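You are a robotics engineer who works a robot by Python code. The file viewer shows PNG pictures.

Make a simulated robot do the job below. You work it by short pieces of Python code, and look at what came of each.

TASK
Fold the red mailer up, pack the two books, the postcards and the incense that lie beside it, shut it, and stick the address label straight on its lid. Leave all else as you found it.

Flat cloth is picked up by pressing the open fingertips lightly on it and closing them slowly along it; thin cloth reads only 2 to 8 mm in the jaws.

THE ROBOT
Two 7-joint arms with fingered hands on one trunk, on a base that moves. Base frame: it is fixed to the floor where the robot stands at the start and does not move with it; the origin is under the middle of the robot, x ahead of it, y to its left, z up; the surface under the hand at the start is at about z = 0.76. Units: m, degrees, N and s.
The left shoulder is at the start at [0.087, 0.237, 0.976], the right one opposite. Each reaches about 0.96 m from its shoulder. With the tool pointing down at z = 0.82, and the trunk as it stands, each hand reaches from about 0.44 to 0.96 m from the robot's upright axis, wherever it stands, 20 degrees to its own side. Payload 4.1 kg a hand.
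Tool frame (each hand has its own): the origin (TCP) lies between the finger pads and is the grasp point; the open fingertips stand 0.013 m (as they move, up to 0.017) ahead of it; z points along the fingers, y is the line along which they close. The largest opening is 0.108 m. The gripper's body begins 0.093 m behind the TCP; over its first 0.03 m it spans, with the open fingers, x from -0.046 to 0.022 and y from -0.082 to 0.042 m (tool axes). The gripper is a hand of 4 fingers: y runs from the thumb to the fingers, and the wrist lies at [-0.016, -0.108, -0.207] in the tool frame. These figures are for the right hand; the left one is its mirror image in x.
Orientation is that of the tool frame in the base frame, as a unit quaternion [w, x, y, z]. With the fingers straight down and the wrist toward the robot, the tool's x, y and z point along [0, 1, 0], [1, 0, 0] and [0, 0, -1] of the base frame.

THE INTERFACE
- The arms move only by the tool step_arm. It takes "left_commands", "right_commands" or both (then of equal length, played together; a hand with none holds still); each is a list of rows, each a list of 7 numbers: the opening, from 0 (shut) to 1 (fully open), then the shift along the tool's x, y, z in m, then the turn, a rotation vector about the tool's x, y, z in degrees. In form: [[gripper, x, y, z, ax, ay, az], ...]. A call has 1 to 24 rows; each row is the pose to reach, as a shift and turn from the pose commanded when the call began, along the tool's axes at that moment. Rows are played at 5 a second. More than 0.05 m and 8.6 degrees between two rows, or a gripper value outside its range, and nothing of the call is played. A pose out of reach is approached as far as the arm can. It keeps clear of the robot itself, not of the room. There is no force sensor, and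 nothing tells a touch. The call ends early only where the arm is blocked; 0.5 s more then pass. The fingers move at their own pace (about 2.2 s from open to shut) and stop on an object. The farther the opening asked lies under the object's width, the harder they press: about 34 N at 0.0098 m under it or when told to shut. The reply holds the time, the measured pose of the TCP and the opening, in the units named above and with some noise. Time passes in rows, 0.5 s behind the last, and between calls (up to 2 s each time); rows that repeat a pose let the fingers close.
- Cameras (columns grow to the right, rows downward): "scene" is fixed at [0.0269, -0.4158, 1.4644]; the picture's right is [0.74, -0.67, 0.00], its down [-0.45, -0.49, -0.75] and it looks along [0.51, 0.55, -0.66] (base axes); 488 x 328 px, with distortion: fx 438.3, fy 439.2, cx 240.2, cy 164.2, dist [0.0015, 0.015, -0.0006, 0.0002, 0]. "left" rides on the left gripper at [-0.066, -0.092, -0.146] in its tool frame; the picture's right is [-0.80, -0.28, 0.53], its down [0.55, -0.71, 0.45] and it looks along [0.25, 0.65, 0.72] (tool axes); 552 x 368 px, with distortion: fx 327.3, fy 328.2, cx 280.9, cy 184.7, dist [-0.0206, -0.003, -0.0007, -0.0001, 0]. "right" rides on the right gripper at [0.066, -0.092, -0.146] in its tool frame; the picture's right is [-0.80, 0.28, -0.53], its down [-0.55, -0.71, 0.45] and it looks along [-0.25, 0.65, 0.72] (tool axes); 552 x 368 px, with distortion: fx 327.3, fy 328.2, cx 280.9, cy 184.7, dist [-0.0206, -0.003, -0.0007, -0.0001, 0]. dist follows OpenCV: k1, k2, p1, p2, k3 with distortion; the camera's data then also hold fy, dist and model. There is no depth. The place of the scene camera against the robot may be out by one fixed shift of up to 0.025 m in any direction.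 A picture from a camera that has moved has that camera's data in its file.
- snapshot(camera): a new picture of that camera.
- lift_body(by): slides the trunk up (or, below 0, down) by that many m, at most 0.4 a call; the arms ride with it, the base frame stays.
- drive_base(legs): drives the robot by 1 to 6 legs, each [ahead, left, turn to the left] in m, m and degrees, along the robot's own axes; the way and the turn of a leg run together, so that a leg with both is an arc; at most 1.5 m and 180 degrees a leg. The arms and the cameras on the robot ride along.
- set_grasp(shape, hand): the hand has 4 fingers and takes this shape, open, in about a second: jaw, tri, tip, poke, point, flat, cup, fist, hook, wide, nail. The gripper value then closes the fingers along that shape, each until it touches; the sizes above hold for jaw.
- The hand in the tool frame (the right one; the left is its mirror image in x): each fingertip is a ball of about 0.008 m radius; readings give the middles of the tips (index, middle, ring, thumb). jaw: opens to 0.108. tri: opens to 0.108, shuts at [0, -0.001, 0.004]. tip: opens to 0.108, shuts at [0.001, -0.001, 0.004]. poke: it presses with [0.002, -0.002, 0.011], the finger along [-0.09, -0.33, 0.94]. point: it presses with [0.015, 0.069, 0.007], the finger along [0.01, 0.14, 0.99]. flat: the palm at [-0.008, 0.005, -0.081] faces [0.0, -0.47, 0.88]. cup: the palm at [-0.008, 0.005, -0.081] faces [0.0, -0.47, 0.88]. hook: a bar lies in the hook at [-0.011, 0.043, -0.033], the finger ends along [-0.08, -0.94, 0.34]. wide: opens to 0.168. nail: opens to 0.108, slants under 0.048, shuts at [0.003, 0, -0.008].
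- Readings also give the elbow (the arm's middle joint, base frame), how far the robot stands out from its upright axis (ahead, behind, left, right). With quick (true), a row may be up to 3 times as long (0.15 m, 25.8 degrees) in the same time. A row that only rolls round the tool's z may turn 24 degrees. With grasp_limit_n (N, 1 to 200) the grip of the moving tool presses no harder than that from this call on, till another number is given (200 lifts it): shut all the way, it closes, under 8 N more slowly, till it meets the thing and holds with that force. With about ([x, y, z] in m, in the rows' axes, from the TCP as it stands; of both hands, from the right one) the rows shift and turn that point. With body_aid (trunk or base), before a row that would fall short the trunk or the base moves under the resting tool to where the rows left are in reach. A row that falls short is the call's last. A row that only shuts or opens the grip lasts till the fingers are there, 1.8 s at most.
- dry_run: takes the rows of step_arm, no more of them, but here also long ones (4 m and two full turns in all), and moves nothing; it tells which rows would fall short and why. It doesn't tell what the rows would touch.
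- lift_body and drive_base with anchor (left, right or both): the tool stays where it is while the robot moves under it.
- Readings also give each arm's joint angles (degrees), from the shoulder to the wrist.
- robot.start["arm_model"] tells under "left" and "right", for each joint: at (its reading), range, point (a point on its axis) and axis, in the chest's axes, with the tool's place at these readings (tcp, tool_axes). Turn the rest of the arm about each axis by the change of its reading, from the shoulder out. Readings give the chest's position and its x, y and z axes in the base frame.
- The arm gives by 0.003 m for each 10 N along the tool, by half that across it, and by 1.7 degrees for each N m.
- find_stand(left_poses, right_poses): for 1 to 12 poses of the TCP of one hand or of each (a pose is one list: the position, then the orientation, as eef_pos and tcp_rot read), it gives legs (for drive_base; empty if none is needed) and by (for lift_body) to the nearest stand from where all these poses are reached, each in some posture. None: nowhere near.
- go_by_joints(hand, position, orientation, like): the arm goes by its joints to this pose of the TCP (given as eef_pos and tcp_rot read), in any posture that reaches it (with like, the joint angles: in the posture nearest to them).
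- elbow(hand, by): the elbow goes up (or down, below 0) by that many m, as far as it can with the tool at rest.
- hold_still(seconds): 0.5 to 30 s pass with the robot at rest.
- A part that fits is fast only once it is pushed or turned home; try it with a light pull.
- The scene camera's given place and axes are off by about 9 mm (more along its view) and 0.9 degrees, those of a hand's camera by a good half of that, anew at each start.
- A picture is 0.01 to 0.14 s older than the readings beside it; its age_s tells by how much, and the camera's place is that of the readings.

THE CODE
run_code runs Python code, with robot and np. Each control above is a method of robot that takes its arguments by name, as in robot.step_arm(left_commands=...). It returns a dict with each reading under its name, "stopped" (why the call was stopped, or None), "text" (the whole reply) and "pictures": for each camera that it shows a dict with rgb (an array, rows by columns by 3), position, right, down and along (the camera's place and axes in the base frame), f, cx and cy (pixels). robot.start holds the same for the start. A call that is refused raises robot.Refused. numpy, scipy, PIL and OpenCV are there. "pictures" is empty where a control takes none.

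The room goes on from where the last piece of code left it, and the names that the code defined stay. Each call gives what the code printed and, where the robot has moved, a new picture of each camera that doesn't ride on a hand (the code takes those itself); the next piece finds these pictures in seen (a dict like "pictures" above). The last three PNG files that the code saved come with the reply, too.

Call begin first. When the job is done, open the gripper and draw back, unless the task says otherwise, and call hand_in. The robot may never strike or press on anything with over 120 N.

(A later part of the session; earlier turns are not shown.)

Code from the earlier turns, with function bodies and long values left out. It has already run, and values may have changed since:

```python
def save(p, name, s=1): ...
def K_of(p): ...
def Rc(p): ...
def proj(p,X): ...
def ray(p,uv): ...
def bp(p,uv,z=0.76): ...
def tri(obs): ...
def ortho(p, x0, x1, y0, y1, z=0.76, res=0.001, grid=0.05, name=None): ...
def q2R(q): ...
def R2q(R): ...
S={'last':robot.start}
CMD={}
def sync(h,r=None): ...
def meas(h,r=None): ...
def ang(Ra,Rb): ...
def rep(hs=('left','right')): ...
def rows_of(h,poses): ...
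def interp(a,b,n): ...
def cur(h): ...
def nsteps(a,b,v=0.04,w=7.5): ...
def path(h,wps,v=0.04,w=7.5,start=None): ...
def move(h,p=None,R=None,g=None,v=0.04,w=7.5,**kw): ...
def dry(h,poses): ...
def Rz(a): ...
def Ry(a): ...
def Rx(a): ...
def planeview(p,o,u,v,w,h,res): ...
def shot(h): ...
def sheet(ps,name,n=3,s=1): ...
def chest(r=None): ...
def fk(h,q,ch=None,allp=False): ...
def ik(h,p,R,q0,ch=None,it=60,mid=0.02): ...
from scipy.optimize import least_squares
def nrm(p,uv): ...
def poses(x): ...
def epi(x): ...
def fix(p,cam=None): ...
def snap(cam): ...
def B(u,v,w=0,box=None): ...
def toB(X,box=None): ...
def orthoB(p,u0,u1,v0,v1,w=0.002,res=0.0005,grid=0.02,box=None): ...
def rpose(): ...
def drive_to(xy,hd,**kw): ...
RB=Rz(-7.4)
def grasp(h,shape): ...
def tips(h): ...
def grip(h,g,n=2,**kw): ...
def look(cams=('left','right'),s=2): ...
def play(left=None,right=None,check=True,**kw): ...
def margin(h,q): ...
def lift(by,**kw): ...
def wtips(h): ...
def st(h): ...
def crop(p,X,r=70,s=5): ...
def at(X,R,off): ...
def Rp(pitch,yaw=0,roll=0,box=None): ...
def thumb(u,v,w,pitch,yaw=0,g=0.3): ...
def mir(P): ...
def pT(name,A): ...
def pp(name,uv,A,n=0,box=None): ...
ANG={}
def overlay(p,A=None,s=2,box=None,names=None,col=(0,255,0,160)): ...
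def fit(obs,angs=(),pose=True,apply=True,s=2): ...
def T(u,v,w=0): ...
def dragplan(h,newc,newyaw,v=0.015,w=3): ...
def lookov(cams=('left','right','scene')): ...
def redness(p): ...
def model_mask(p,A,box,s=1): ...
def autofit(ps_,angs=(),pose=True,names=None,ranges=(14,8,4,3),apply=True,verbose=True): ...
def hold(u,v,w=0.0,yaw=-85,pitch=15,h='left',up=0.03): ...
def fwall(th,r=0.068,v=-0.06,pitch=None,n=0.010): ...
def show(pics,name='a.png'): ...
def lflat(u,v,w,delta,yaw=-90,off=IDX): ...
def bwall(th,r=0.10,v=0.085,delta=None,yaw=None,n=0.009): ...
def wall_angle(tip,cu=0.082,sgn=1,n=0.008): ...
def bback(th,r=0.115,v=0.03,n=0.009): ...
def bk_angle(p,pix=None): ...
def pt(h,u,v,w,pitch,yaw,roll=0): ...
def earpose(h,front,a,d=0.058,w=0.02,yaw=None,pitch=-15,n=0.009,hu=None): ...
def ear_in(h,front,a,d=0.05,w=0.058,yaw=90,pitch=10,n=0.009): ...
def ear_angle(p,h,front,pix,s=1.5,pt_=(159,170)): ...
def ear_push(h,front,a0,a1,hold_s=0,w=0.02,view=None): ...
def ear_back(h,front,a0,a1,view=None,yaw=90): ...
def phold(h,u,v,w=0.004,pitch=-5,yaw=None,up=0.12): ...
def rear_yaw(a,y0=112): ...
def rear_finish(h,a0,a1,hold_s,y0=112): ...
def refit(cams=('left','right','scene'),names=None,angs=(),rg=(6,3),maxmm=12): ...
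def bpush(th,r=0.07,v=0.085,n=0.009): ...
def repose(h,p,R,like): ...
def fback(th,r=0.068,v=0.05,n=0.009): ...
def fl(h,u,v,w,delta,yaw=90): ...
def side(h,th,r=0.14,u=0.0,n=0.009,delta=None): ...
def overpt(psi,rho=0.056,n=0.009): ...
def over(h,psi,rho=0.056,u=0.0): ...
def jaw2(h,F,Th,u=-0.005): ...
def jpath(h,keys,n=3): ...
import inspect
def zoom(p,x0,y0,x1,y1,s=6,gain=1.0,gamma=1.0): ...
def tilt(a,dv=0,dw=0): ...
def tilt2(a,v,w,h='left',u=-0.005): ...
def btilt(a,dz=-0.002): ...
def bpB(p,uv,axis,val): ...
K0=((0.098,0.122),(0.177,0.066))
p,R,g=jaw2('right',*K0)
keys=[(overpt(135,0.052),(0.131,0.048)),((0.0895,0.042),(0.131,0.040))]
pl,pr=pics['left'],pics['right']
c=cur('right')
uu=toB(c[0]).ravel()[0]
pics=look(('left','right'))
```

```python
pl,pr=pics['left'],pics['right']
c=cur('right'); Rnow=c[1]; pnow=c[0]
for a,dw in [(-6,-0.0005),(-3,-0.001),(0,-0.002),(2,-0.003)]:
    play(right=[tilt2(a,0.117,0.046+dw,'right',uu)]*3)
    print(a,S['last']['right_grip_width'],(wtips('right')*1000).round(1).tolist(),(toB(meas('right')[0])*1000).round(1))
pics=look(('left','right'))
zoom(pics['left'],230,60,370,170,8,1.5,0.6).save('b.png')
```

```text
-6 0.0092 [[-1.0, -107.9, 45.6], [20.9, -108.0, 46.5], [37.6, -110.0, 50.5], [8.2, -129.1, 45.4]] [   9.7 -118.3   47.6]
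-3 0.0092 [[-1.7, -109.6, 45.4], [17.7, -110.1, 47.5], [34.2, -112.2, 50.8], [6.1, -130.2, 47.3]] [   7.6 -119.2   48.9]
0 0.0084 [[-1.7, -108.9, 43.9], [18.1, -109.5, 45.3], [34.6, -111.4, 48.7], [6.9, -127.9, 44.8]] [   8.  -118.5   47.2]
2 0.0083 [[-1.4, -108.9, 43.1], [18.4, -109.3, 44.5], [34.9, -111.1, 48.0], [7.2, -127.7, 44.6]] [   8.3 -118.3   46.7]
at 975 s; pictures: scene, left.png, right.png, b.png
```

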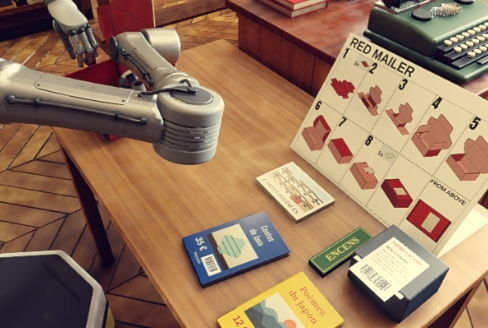

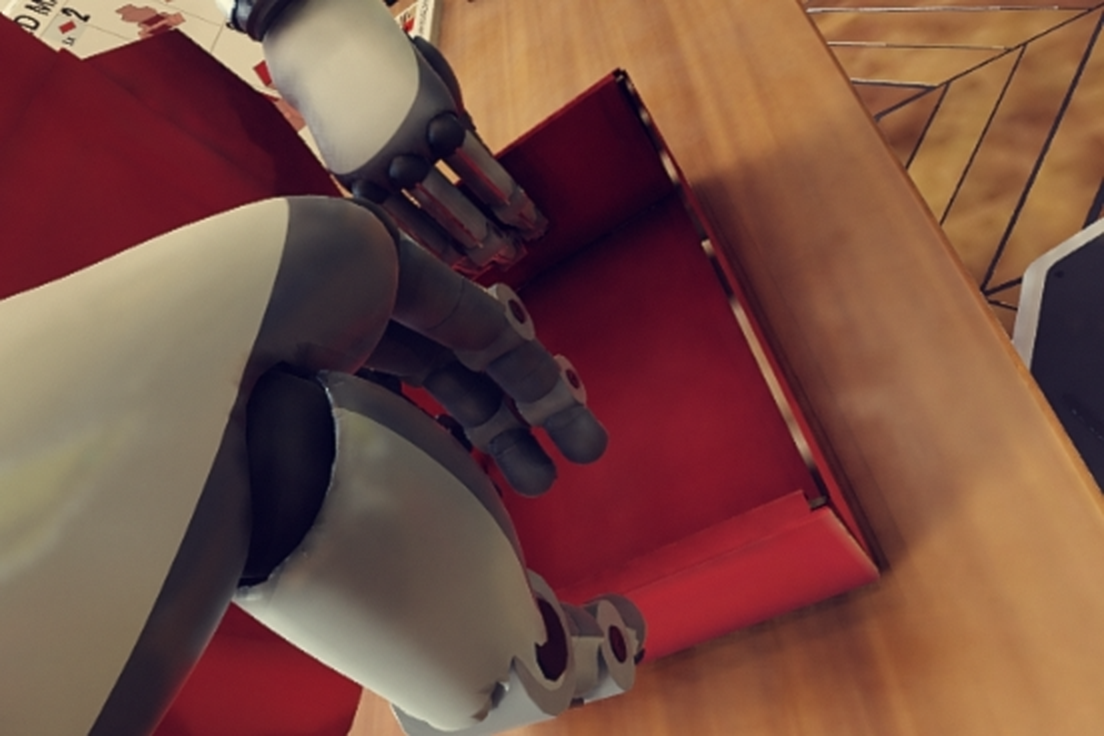

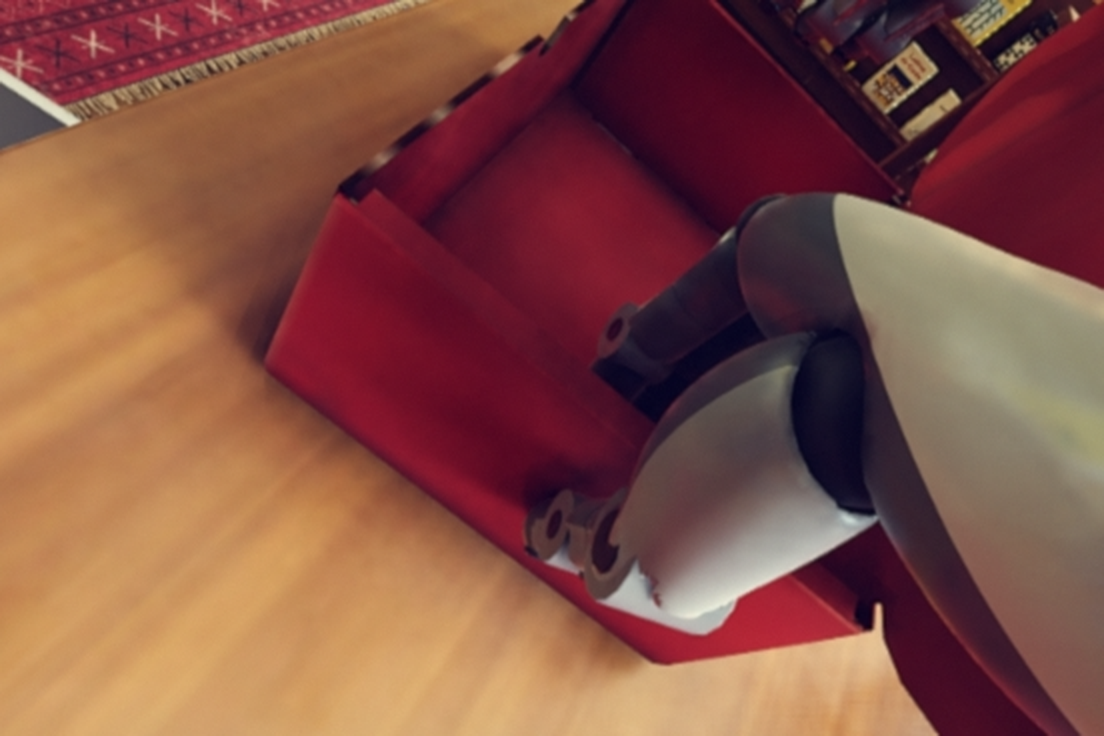

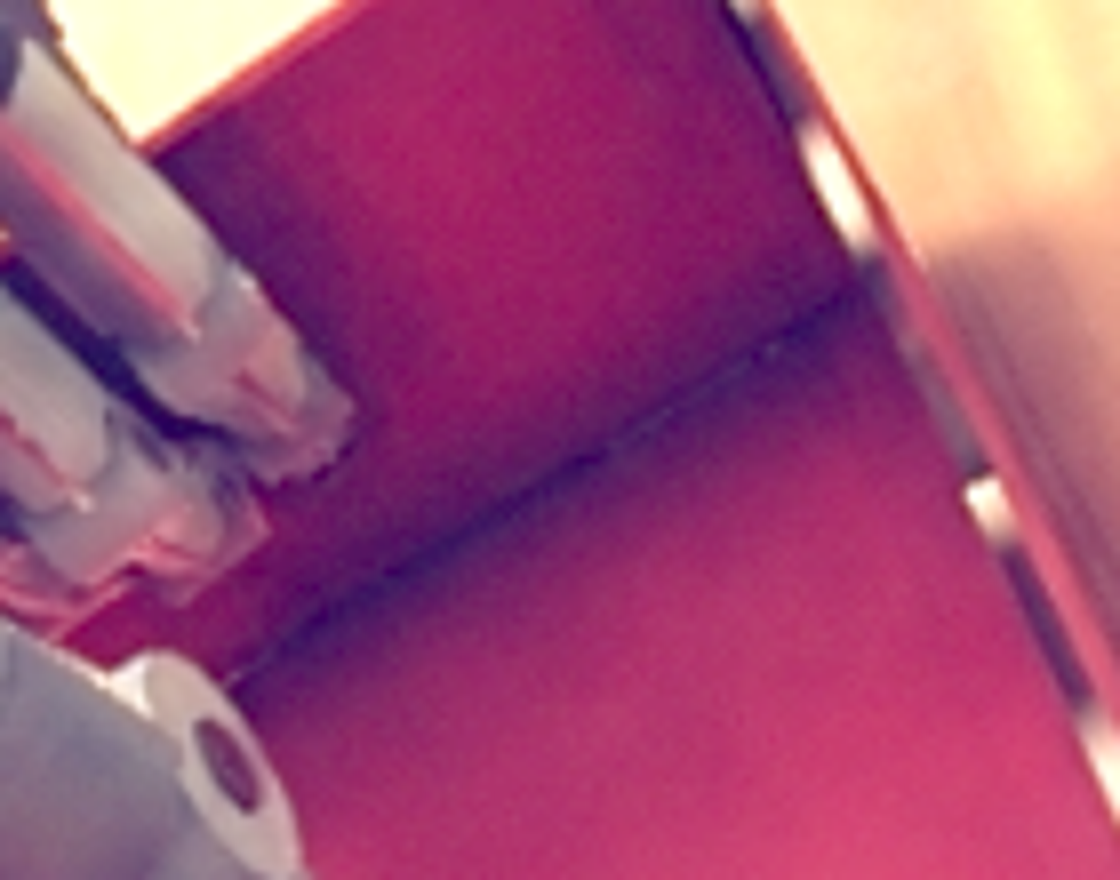

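```python
S['last']=robot.hold_still(seconds=20)
grip('right',0.45,4)
S['last']=robot.hold_still(seconds=1)
a=snap('left')
c=cur('right'); move('right',c[0]+[0,0,0.09],v=0.015)
pics=look(('left','right'))
zoom(pics['left'],200,20,370,190,6,1.5,0.6).save('b.png')
```

```text
at 1000 s; pictures: scene, left.png, right.png, b.png
```

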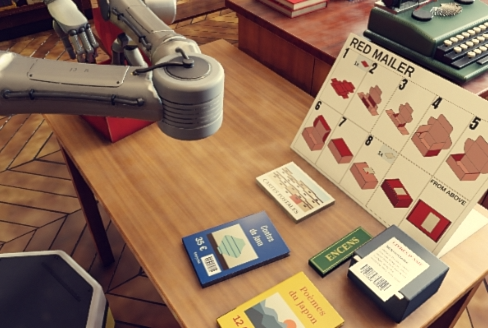

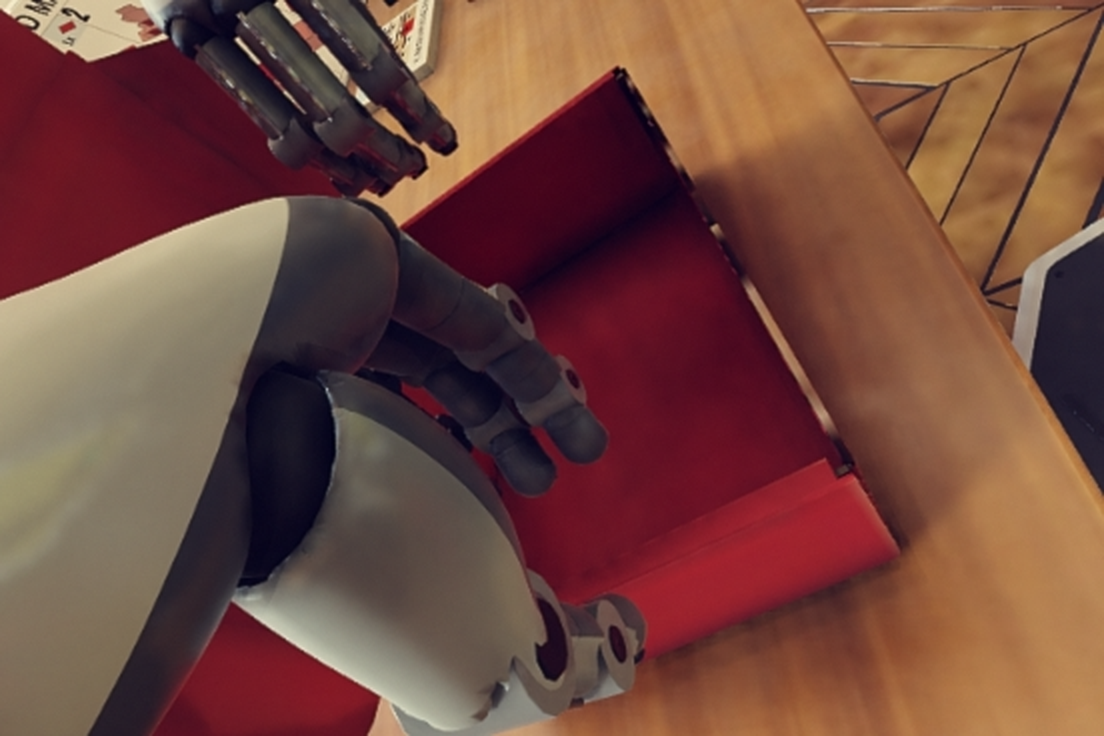

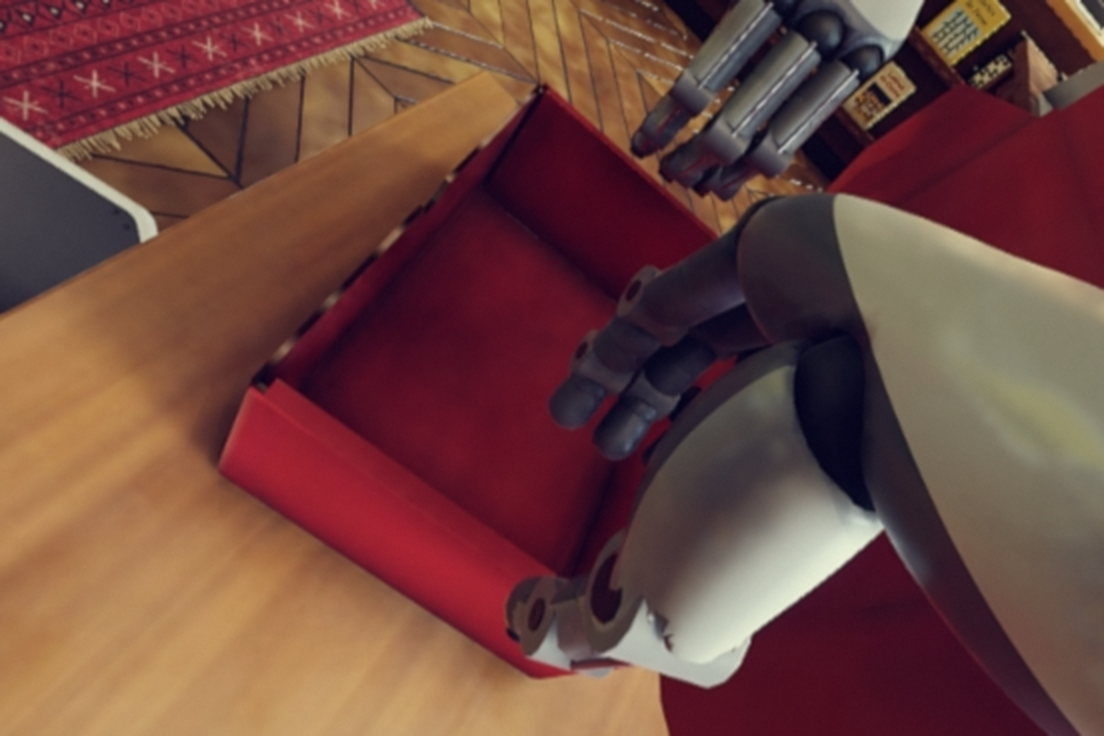

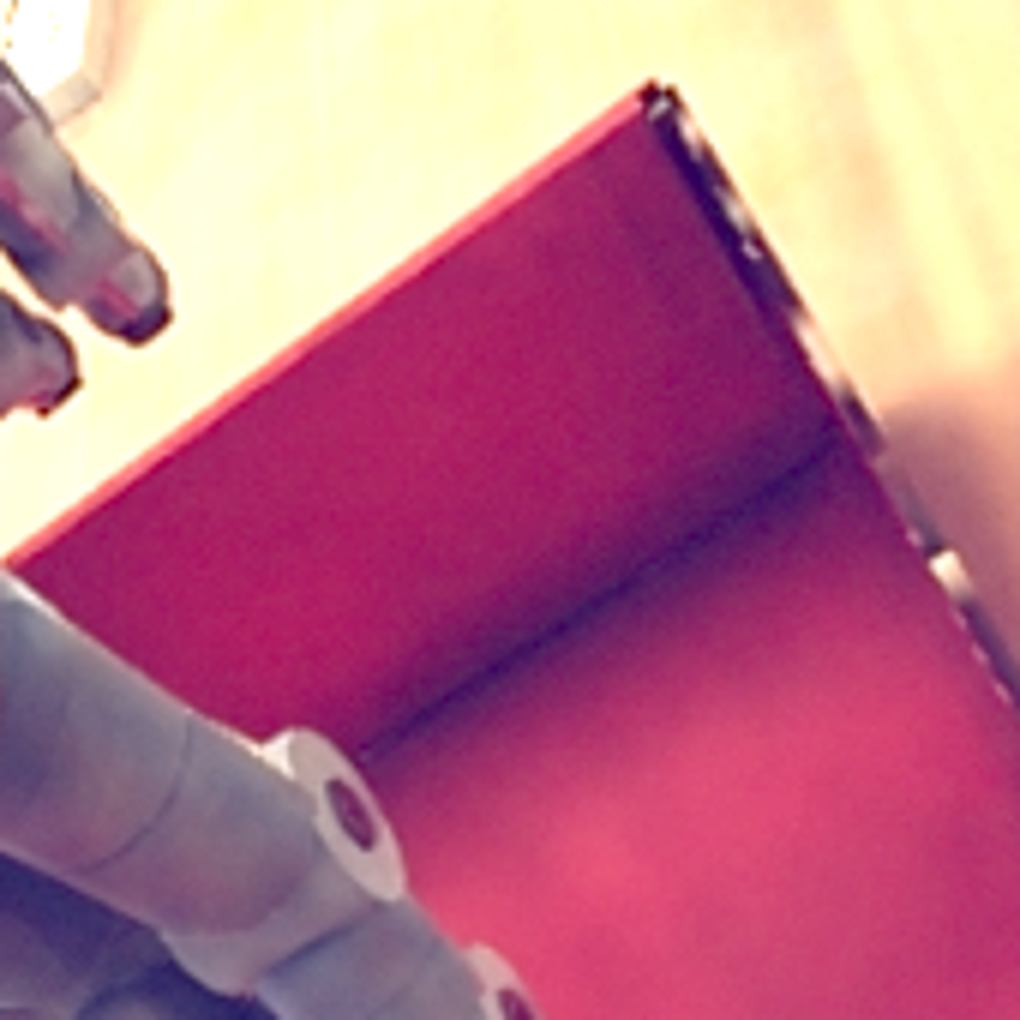

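```python
ANG.update(SR=90,GR=90,IR=90,eFR=90,eBR=90)
pl,pr=pics['left'],pics['right']
fit([(pr,'SR',(-83,-121),(218,468)),(pr,'SR',(83,-121),(533,678)),(pr,'SR',(-83,-204),(249,388)),(pr,'SL',(-83,204),(545,85)),
     (pl,'SL',(-83,121),(901,552)),(pl,'SL',(-83,204),(855,470)),(pl,'SR',(-83,-204),(615,68))])
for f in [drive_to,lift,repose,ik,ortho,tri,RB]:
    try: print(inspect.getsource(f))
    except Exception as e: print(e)
print(S['last']['text'])
ps=snap('scene'); save(ps,'a.png',3)
```

```text
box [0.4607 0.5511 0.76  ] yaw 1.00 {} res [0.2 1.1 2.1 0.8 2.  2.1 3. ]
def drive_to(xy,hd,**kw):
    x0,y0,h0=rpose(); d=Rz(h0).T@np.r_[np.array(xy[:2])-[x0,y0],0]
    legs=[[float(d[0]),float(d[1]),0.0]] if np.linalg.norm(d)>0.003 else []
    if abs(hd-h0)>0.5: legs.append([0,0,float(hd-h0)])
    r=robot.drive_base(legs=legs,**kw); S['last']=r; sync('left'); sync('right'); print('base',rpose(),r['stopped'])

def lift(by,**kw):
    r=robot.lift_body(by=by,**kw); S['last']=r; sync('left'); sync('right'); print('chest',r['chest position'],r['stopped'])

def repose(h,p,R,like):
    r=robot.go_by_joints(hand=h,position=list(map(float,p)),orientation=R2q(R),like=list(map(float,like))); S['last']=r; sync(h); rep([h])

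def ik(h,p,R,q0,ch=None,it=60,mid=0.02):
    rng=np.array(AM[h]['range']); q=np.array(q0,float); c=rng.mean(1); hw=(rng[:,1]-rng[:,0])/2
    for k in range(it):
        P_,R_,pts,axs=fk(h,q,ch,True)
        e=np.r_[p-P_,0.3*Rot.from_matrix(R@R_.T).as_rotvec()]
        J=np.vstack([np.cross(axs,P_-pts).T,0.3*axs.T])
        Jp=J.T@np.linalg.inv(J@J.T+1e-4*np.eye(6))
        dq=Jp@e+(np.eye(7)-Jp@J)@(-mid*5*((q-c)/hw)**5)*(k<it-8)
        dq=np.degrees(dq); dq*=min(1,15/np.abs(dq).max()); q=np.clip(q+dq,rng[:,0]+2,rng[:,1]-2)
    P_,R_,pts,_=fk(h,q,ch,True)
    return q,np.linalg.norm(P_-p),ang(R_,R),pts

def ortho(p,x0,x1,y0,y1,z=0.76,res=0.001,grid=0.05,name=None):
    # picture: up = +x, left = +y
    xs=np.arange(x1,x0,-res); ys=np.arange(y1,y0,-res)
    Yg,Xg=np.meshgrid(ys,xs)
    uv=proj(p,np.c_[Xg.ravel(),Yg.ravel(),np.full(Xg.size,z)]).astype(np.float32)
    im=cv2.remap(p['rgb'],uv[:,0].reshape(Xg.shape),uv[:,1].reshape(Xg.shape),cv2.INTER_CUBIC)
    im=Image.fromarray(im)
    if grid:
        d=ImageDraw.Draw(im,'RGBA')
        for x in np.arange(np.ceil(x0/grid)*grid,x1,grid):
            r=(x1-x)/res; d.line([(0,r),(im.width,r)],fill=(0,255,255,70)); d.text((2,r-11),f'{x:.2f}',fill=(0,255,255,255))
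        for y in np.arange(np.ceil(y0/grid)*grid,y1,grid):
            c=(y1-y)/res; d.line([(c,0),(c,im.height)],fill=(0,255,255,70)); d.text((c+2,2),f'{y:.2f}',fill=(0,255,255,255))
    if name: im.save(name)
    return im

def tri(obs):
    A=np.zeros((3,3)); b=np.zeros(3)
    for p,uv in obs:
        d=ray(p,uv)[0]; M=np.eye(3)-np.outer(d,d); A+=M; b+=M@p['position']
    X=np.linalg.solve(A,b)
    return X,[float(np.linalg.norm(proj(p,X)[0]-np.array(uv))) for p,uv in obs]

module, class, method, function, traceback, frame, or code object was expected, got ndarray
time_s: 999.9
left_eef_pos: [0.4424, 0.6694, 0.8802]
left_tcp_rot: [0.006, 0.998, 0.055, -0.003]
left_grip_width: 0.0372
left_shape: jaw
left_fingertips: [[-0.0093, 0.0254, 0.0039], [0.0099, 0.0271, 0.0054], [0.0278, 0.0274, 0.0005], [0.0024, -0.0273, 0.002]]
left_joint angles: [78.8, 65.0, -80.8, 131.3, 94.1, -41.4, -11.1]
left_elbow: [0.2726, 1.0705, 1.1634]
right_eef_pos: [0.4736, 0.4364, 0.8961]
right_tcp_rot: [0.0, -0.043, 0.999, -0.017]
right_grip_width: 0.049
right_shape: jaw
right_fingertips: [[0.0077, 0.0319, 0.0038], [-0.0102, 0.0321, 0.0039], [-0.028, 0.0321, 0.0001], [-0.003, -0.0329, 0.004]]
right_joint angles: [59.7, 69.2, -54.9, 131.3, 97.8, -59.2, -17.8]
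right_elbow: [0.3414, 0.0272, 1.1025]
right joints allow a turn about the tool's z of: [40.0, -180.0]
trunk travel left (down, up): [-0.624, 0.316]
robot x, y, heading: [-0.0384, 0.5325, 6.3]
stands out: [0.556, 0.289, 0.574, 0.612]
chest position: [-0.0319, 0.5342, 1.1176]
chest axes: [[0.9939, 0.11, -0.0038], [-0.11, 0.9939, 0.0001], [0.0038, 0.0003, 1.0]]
at 1000 s; pictures: a.png
```

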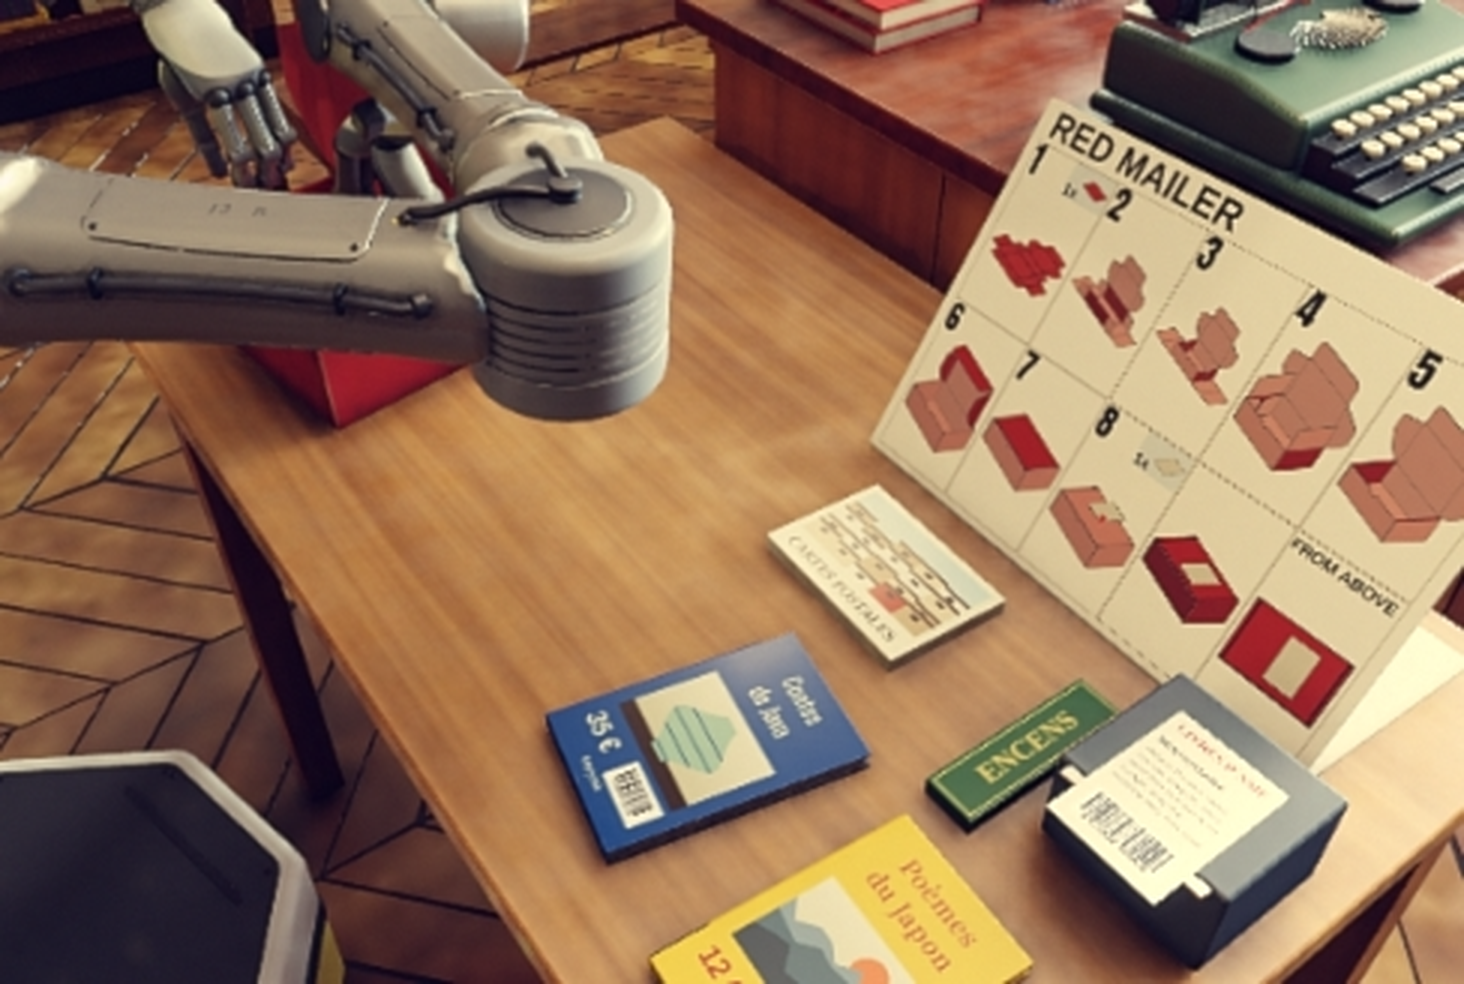

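```python
cl,cr=cur('left'),cur('right')
play(left=path('left',[(cl[0]+[0,0,0.08],None,1.0)]),right=path('right',[(cr[0]+[0,0,0.10],None,1.0)]))
lift(0.08)
drive_to((-0.19,0.533),6.3)
# turn the hands to the neutral yaw, in front of the box
pl_=np.array([0.30,0.80,1.05]); pr_=np.array([0.30,0.30,1.05])
W0=dict(c=np.array([0,0,0.76]),yaw=0.0)
play(left=path('left',[(pl_,Rp(0,-30,0,W0))]),right=path('right',[(pr_,Rp(0,30,0,W0))]))
drive_to((-0.19,0.20),0)
print(S['last']['text'])
pics=lookov(('left','right','scene'))
```

```text
chest [-0.0299, 0.533, 1.1948] None
base [-0.1879  0.5319  6.3   ] None
Traceback (most recent call last):
  File "code119", line 8, in <module>
    play(left=path('left',[(pl_,Rp(0,-30,0,W0))]),right=path('right',[(pr_,Rp(0,30,0,W0))]))
    ~~~~^^^^^^^^^^^^^^^^^^^^^^^^^^^^^^^^^^^^^^^^^^^^^^^^^^^^^^^^^^^^^^^^^^^^^^^^^^^^^^^^^^^^
  File "code21", line 14, in play
    if not t.startswith('every row'): raise RuntimeError('DRY chunk %d: '%i+t.split('\n')[0]+' || '+' '.join(l for l in t.split('\n')[1:] if 'fingertips' not in l))
                                      ^^^^^^^^^^^^^^^^^^^^^^^^^^^^^^^^^^^^^^^^^^^^^^^^^^^^^^^^^^^^^^^^^^^^^^^^^^^^^^^^^^^^^^^^^^^^^^^^^^^^^^^^^^^^^^^^^^^^^^^^^^^^^^
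RuntimeError: DRY chunk 0: right hand would fall short: row 6, 7, 8, 9 (row 6: joint 4 at its end (1 is at the shoulder); short by 0.012 m and 5.0 degrees; another posture of the arm reaches the last pose; with body_aid the robot looks for a place from which the rows are in reach) ||
at 1005 s; pictures: scene
```

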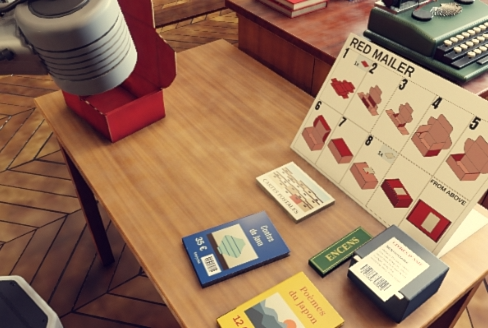

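```python
drive_to((-0.19,0.22),0)
print(S['last']['text'])
pr=snap('right'); P_,R_=meas('right')[:2]
CAMR=dict(pos=R_.T@(np.array(pr['position'])-P_),right=R_.T@np.array(pr['right']),down=R_.T@np.array(pr['down']),along=R_.T@np.array(pr['along']))
pl=snap('left'); P_,R_=meas('left')[:2]
CAML=dict(pos=R_.T@(np.array(pl['position'])-P_),right=R_.T@np.array(pl['right']),down=R_.T@np.array(pl['down']),along=R_.T@np.array(pl['along']))
def aim(h,X,R,dist,uv=None):
    C=CAMR if h=='right' else CAML; uv=uv or ((165,184) if h=='right' else (395,184))
    d=C['along']+C['right']*(uv[0]-281)/327+C['down']*(uv[1]-185)/328; d/=np.linalg.norm(d)
    return np.array(X)-R@(C['pos']+d*dist),R
for pit,yaw in [(10,0),(20,30),(20,60),(10,80)]:
    p,R=aim('right',[0.39,-0.04,0.77],Rp(pit,yaw,0,W0),0.36); print(pit,yaw,p.round(3),(R@CAMR['pos']+p).round(3))
```

```text
base [-0.1887  0.22   -0.4   ] None
time_s: 1008.0
left_eef_pos: [0.3008, 0.3018, 1.0415]
left_tcp_rot: [0.003, 1.0, -0.001, -0.003]
left_grip_width: 0.1056
left_shape: jaw
left_fingertips: [[-0.0088, 0.0572, 0.0047], [0.0097, 0.0618, 0.003], [0.0278, 0.0622, 0.0002], [0.0072, -0.0614, 0.0026]]
left_joint angles: [86.4, 70.3, -75.2, 133.4, 107.1, -45.8, -12.9]
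left_elbow: [0.1563, 0.7262, 1.297]
right_eef_pos: [0.3036, 0.0669, 1.0758]
right_tcp_rot: [-0.001, 0.013, 1.0, -0.016]
right_grip_width: 0.1057
right_shape: jaw
right_fingertips: [[0.0088, 0.0616, 0.0037], [-0.0099, 0.061, 0.0034], [-0.028, 0.0619, -0.0004], [-0.0076, -0.0614, 0.0031]]
right_joint angles: [70.8, 72.2, -49.3, 131.7, 110.4, -65.0, -13.7]
right_elbow: [0.132, -0.319, 1.2429]
trunk travel left (down, up): [-0.703, 0.237]
robot x, y, heading: [-0.1887, 0.22, -0.4]
stands out: [0.553, 0.289, 0.574, 0.619]
chest position: [-0.1752, 0.2108, 1.1982]
chest axes: [[0.9999, -0.0009, -0.0109], [0.001, 1.0, 0.0076], [0.0109, -0.0076, 0.9999]]
10 0 [ 0.33  -0.12   0.939] [ 0.258 -0.054  1.105]
20 30 [ 0.404 -0.124  0.947] [ 0.335 -0.088  1.123]
20 60 [ 0.444 -0.106  0.947] [ 0.367 -0.109  1.123]
10 80 [ 0.458 -0.113  0.939] [ 0.381 -0.172  1.105]
at 1008 s; pictures: scene
```

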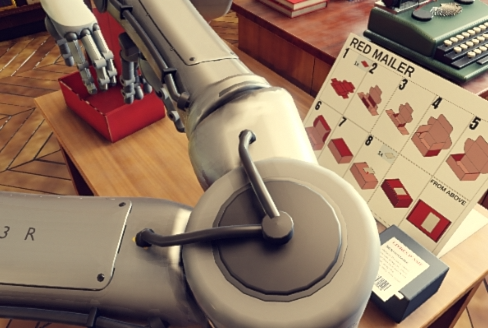

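```python
V=[]
for X,pit,yaw,d in [([0.39,-0.04,0.77],15,60,0.36),([0.57,-0.02,0.77],10,50,0.36),([0.36,-0.22,0.77],10,20,0.36),([0.53,-0.22,0.80],0,10,0.36)]:
    p,R=aim('right',X,Rp(pit,yaw,0,W0),d); print(p.round(3))
    move('right',p,R); S['last']=robot.hold_still(seconds=0.5); V.append(snap('right'))
sheet(V,'a.png',2,1.5)
```

```text
[ 0.436 -0.119  0.944]
[ 0.592 -0.117  0.939]
[ 0.331 -0.316  0.939]
[ 0.456 -0.314  0.956]
at 1017 s; pictures: scene, a.png
```

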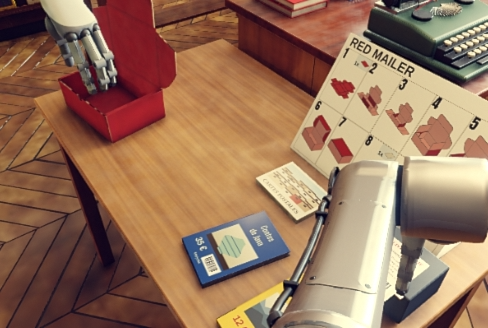

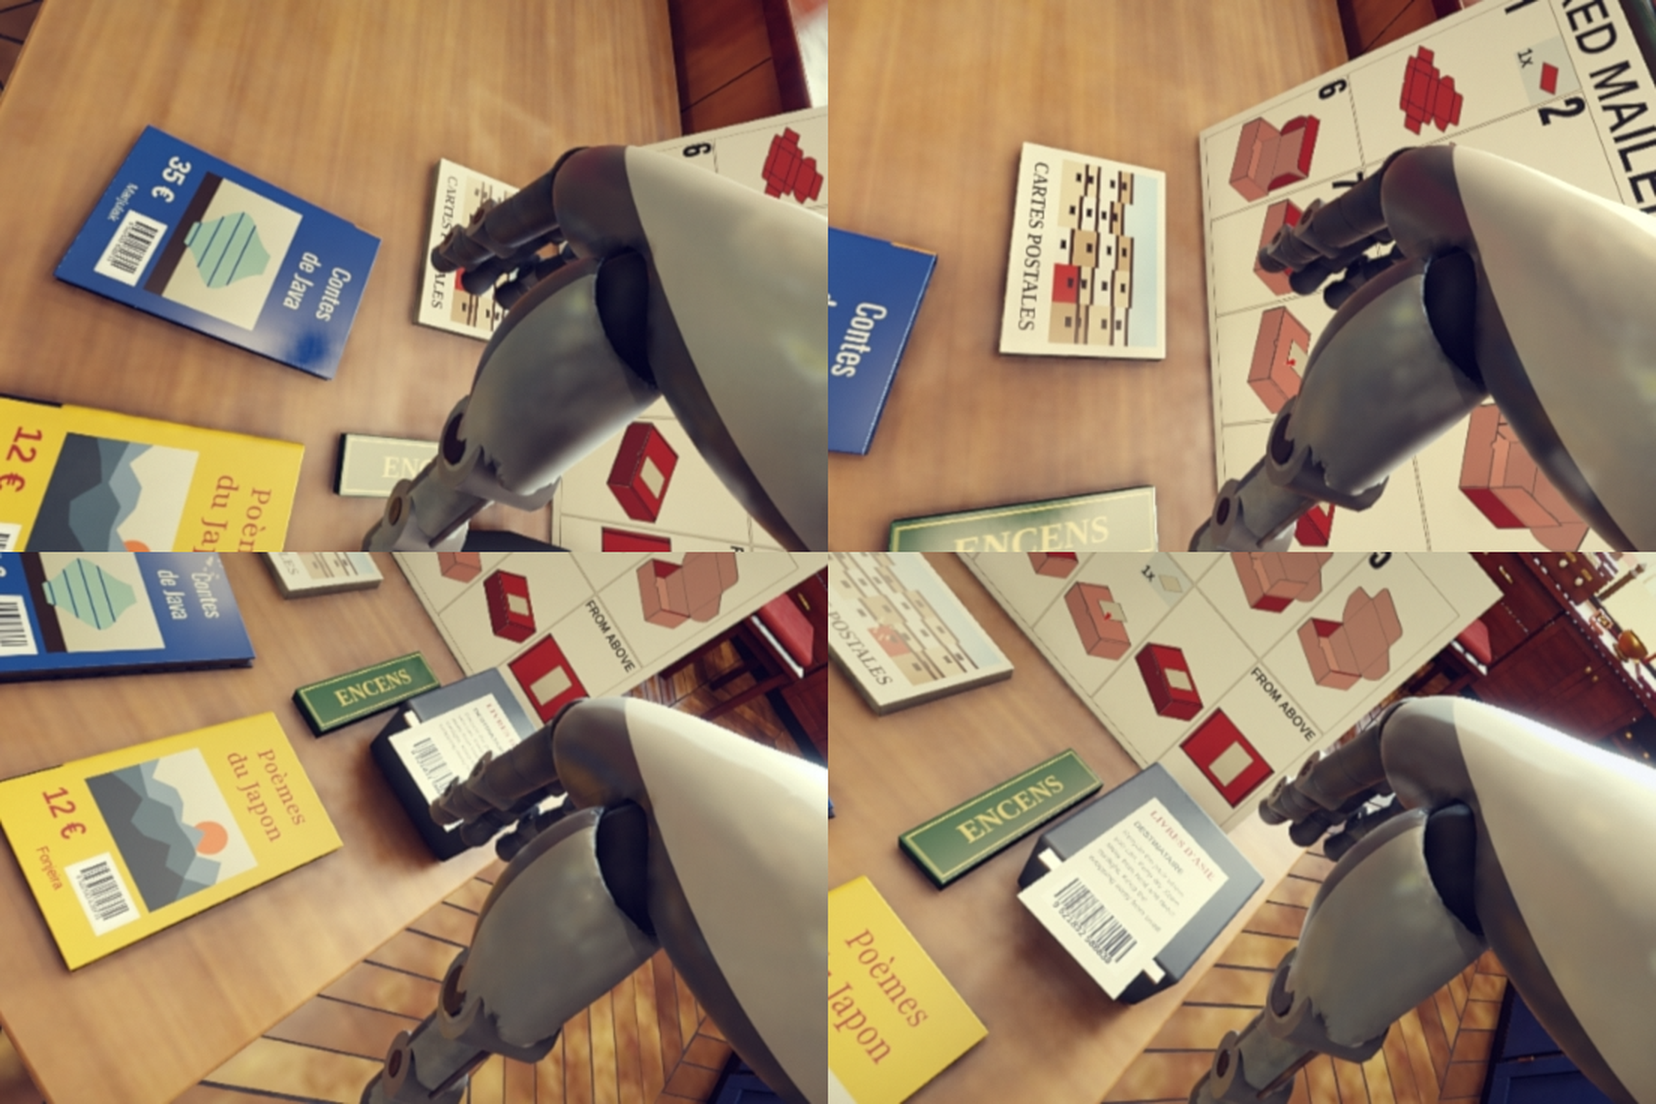

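```python
def sp(i,x,y): return (V[i],((x-(i%2)*828+.5)/1.5-.5,(y-(i//2)*552+.5)/1.5-.5))
def sc(x,y): return (ps,((x+.5)/3-.5,(y+.5)/3-.5))
def cub(x,s): return np.r_[x[:2],0.76]+Rz(x[2])@np.array([s[0]*x[3]/2,s[1]*x[4]/2,s[2]*x[5]])
def fitcub(obs,x0):
    f=lambda x: np.concatenate([proj(p,cub(x,s))[0]-np.array(uv) for s,(p,uv) in obs])
    r=least_squares(f,x0,loss='soft_l1',x_scale=[.01,.01,1,.01,.01,.01]); print(np.r_[r.x[:2],r.x[2],r.x[3:]*1000].round(4),np.linalg.norm(r.fun.reshape(-1,2),axis=1).round(1)); return r.x
IT={}
IT['blue']=fitcub([((-1,1,1),sp(0,150,125)),((1,1,1),sp(0,381,239)),((1,-1,1),sp(0,331,379)),((-1,-1,1),sp(0,55,277)),((1,1,1),sp(1,936,254)),((1,-1,1),sp(1,864,453)),((1,-1,1),sp(2,254,658)),((1,-1,0),sp(2,254,667)),
  ((-1,1,1),sc(545,715)),((1,1,1),sc(795,632)),((1,-1,1),sc(868,755)),((-1,-1,1),sc(607,852)),((1,-1,0),sc(868,768)),((-1,-1,0),sc(610,865))],[0.39,-0.04,-20,0.19,0.12,0.012])
IT['yellow']=fitcub([((1,1,1),sp(2,274,712)),((1,-1,1),sp(2,342,846)),((-1,-1,1),sp(2,71,968)),((1,1,1),sp(0,304,445)),((1,1,1),sp(3,865,876)),((1,-1,1),sp(3,988,1031)),((1,1,1),sc(905,814)),((1,-1,1),sc(1031,962)),((-1,1,1),sc(651,957))],[0.34,-0.2,-5,0.19,0.12,0.012])
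IT['cards']=fitcub([((-1,1,1),sp(1,1023,142)),((1,1,1),sp(1,1165,171)),((1,-1,1),sp(1,1165,358)),((-1,-1,1),sp(1,1000,352)),((-1,1,1),sp(0,442,159)),((-1,-1,1),sp(0,417,322)),((-1,-1,1),sp(3,877,704)),((-1,-1,0),sp(3,879,715)),((1,-1,1),sp(3,1012,668)),((1,-1,0),sp(3,1013,678)),
  ((-1,1,1),sc(768,533)),((1,1,1),sc(877,485)),((1,-1,1),sc(1003,601)),((-1,-1,1),sc(890,658))],[0.6,0.0,-5,0.1,0.15,0.012])
IT['inc']=fitcub([((-1,1,1),sp(3,899,839)),((1,1,1),sp(3,1069,748)),((1,-1,1),sp(3,1102,778)),((-1,-1,1),sp(3,939,880)),((-1,-1,0),sp(3,941,891)),((-1,1,0),sp(3,899,849)),((-1,1,1),sp(2,293,691)),((1,1,1),sp(2,420,651)),((-1,-1,1),sp(2,315,727)),((-1,1,1),sp(1,890,521)),((1,1,1),sp(1,1155,487)),((-1,1,1),sp(0,343,433)),((-1,-1,1),sp(0,340,494)),((-1,1,1),sc(926,783)),((1,1,1),sc(1082,679)),((-1,-1,1),sc(966,815))],[0.54,-0.16,0,0.15,0.04,0.012])
```

```text
[  0.3839  -0.0249 -19.2508 179.4916 115.5884  11.7245] [1.2 0.7 1.5 1.  0.4 0.6 1.5 1.6 0.4 1.2 1.1 0.6 0.9 0.8]
[  0.332   -0.1919 -11.7116 179.046  114.9653  12.1686] [1.7 0.1 0.5 2.1 1.2 1.1 0.3 0.6 0.7]
[  0.5825  -0.0006 -10.4988 104.6408 149.8253  12.4652] [0.5 0.9 0.4 0.8 0.7 1.4 1.2 0.2 1.3 1.3 0.7 0.2 0.9 1. ]
[  0.5269  -0.1734  -6.9041 140.7126  36.529   12.9863] [1.7 1.7 1.4 0.2 3.1 2.5 1.7 1.4 3.9 2.5 0.8 2.7 1.3 0.8 0.3 2. ]
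at 1017 s; pictures: none, as the robot has not moved
```

```python
x=IT['blue']; Rb=Rp(0,x[2]+90,0,W0)
move('right',np.r_[x[:2],0.90],Rb)
grasp('right','wide')
for g in [1.0,0.85,0.78,0.72,0.66,0.6]:
    grip('right',g,4,grasp_limit_n=200); print(g,S['last']['right_grip_width'],(tips('right')*1000).round(1).tolist())
    if g==0.72: a=snap('scene'); b=snap('left'); c=snap('right')
sheet([a,b,c],'a.png',2,1.5)
```

```text
1.0 0.1659 [[9.2, 91.2, -19.1], [-10.3, 92.5, -20.3], [-27.8, 92.8, -21.6], [-10.6, -90.5, -15.8]]
0.85 0.143 [[8.2, 77.5, -7.2], [-9.8, 78.7, -7.0], [-27.4, 79.1, -10.8], [-10.0, -78.1, -5.6]]
0.78 0.1312 [[7.4, 72.6, -3.7], [-9.5, 72.8, -2.5], [-28.2, 74.2, -7.5], [-8.9, -71.9, -4.1]]
0.72 0.1201 [[8.3, 68.4, -0.7], [-9.7, 67.7, 0.9], [-28.3, 68.7, -3.4], [-7.6, -67.1, -1.7]]
0.66 0.1096 [[8.4, 63.3, 2.3], [-10.4, 63.1, 4.3], [-26.5, 62.4, -1.7], [-7.8, -62.7, 1.7]]
0.6 0.1012 [[8.9, 57.2, 4.2], [-9.9, 58.2, 3.8], [-26.6, 58.5, -0.4], [-7.5, -58.0, 3.1]]
at 1029 s; pictures: scene, a.png
```

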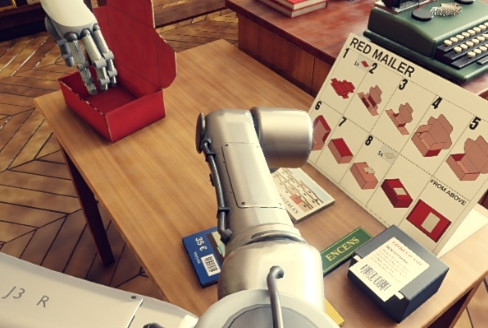

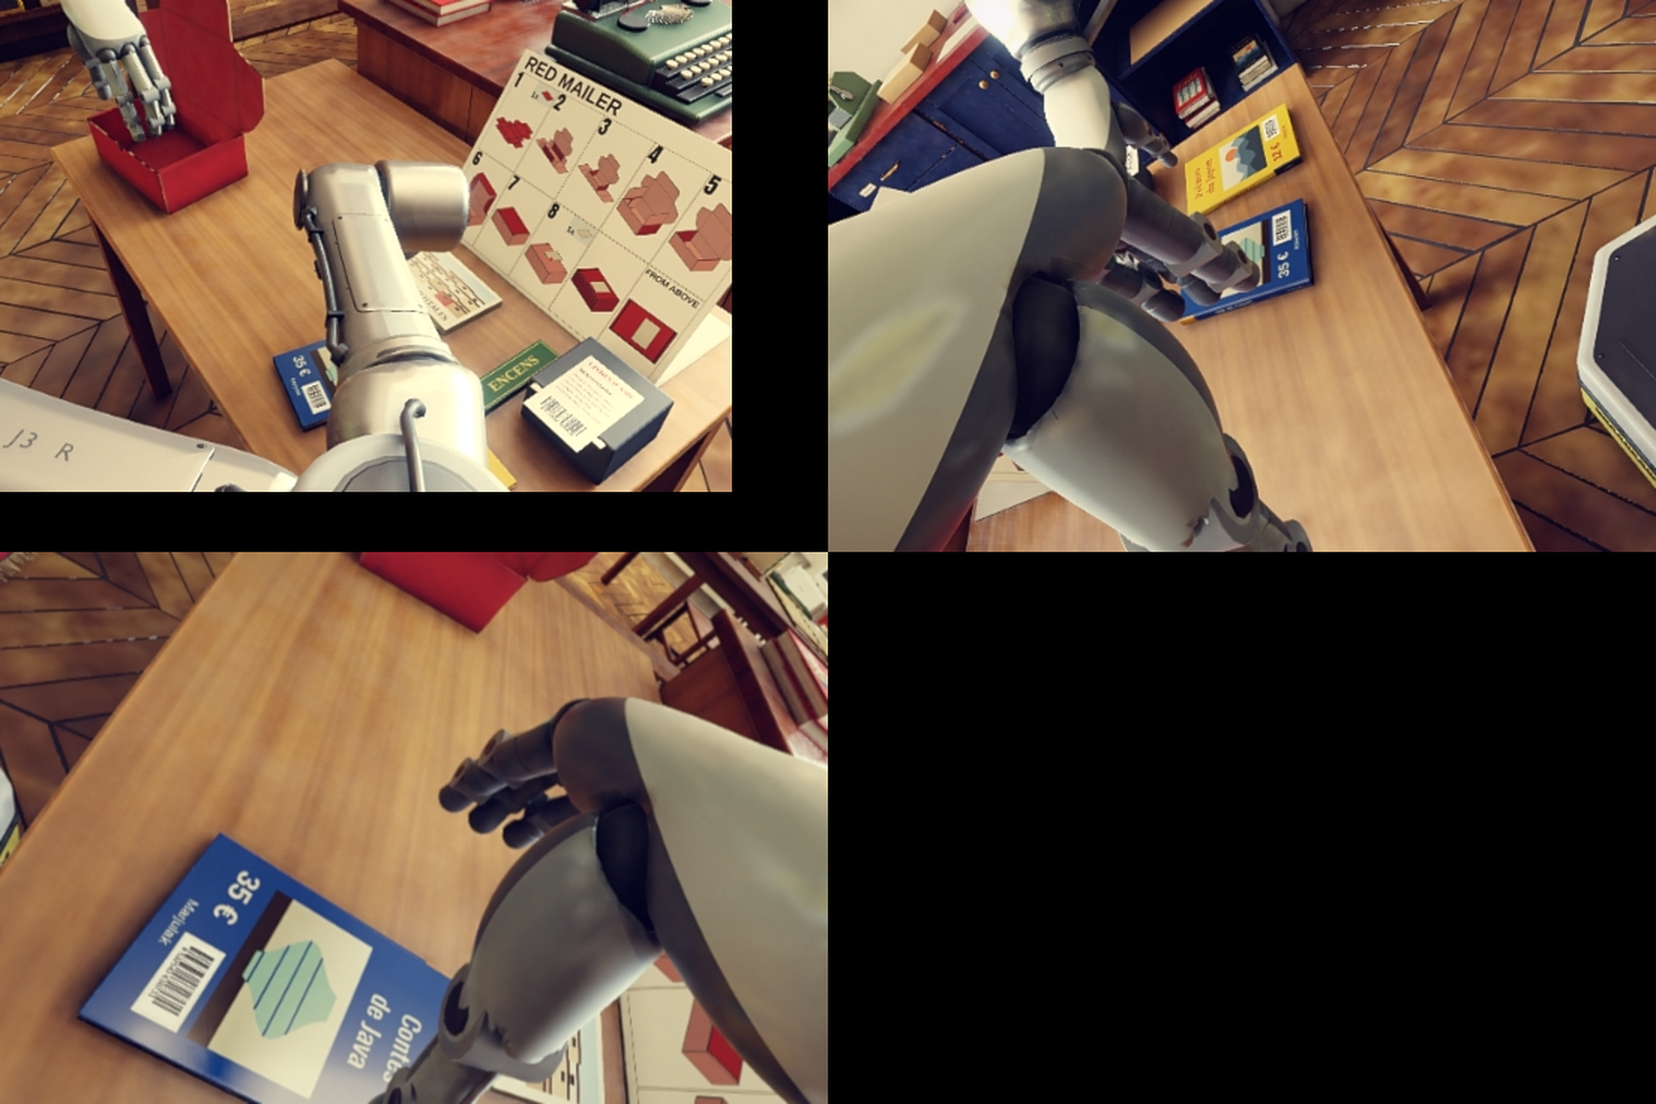

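```python
def pickpose(x,w,yaw,roll=3,off=(-0.007,0,0)):
    R=Rp(0,yaw,roll,W0); return at(np.r_[x[:2],0.76+w],R,off),R
p,R=pickpose(IT['blue'],0.0085,IT['blue'][2]+90)
move('right',p+[0,0,0.05],R,0.80); grip('right',0.80,2)
a=snap('right')
move('right',p,R,v=0.012); grip('right',0.80,1)
print((meas('right')[0]-p)*1000)
grip('right',0.55,4,grasp_limit_n=20)
def wt(h):
    P_,R_=meas(h)[:2]; return P_+tips(h)@R_.T
print(S['last']['right_grip_width'],((wt('right')-[0,0,0.76])*1000).round(1).tolist(),(meas('right')[0]-p)*1000)
b=snap('right')
move('right',p+[0,0,0.03],R,v=0.006)
print(S['last']['right_grip_width'],(tips('right')*1000).round(1).tolist())
c=snap('right'); d=snap('left')
sheet([a,b,c,d],'a.png',2,1.5)
```

```text
[ 0.4671  2.1039 -2.0664]
0.1148 [[391.8, 40.3, 8.2], [409.1, 34.0, 8.0], [426.2, 28.4, 9.9], [365.5, -87.8, 10.0]] [3.0671 1.0039 1.4336]
0.108 [[9.3, 62.8, 1.9], [-8.9, 63.2, 2.4], [-26.4, 64.3, 0.2], [-8.7, -65.9, 0.3]]
at 1035 s; pictures: scene, a.png
```

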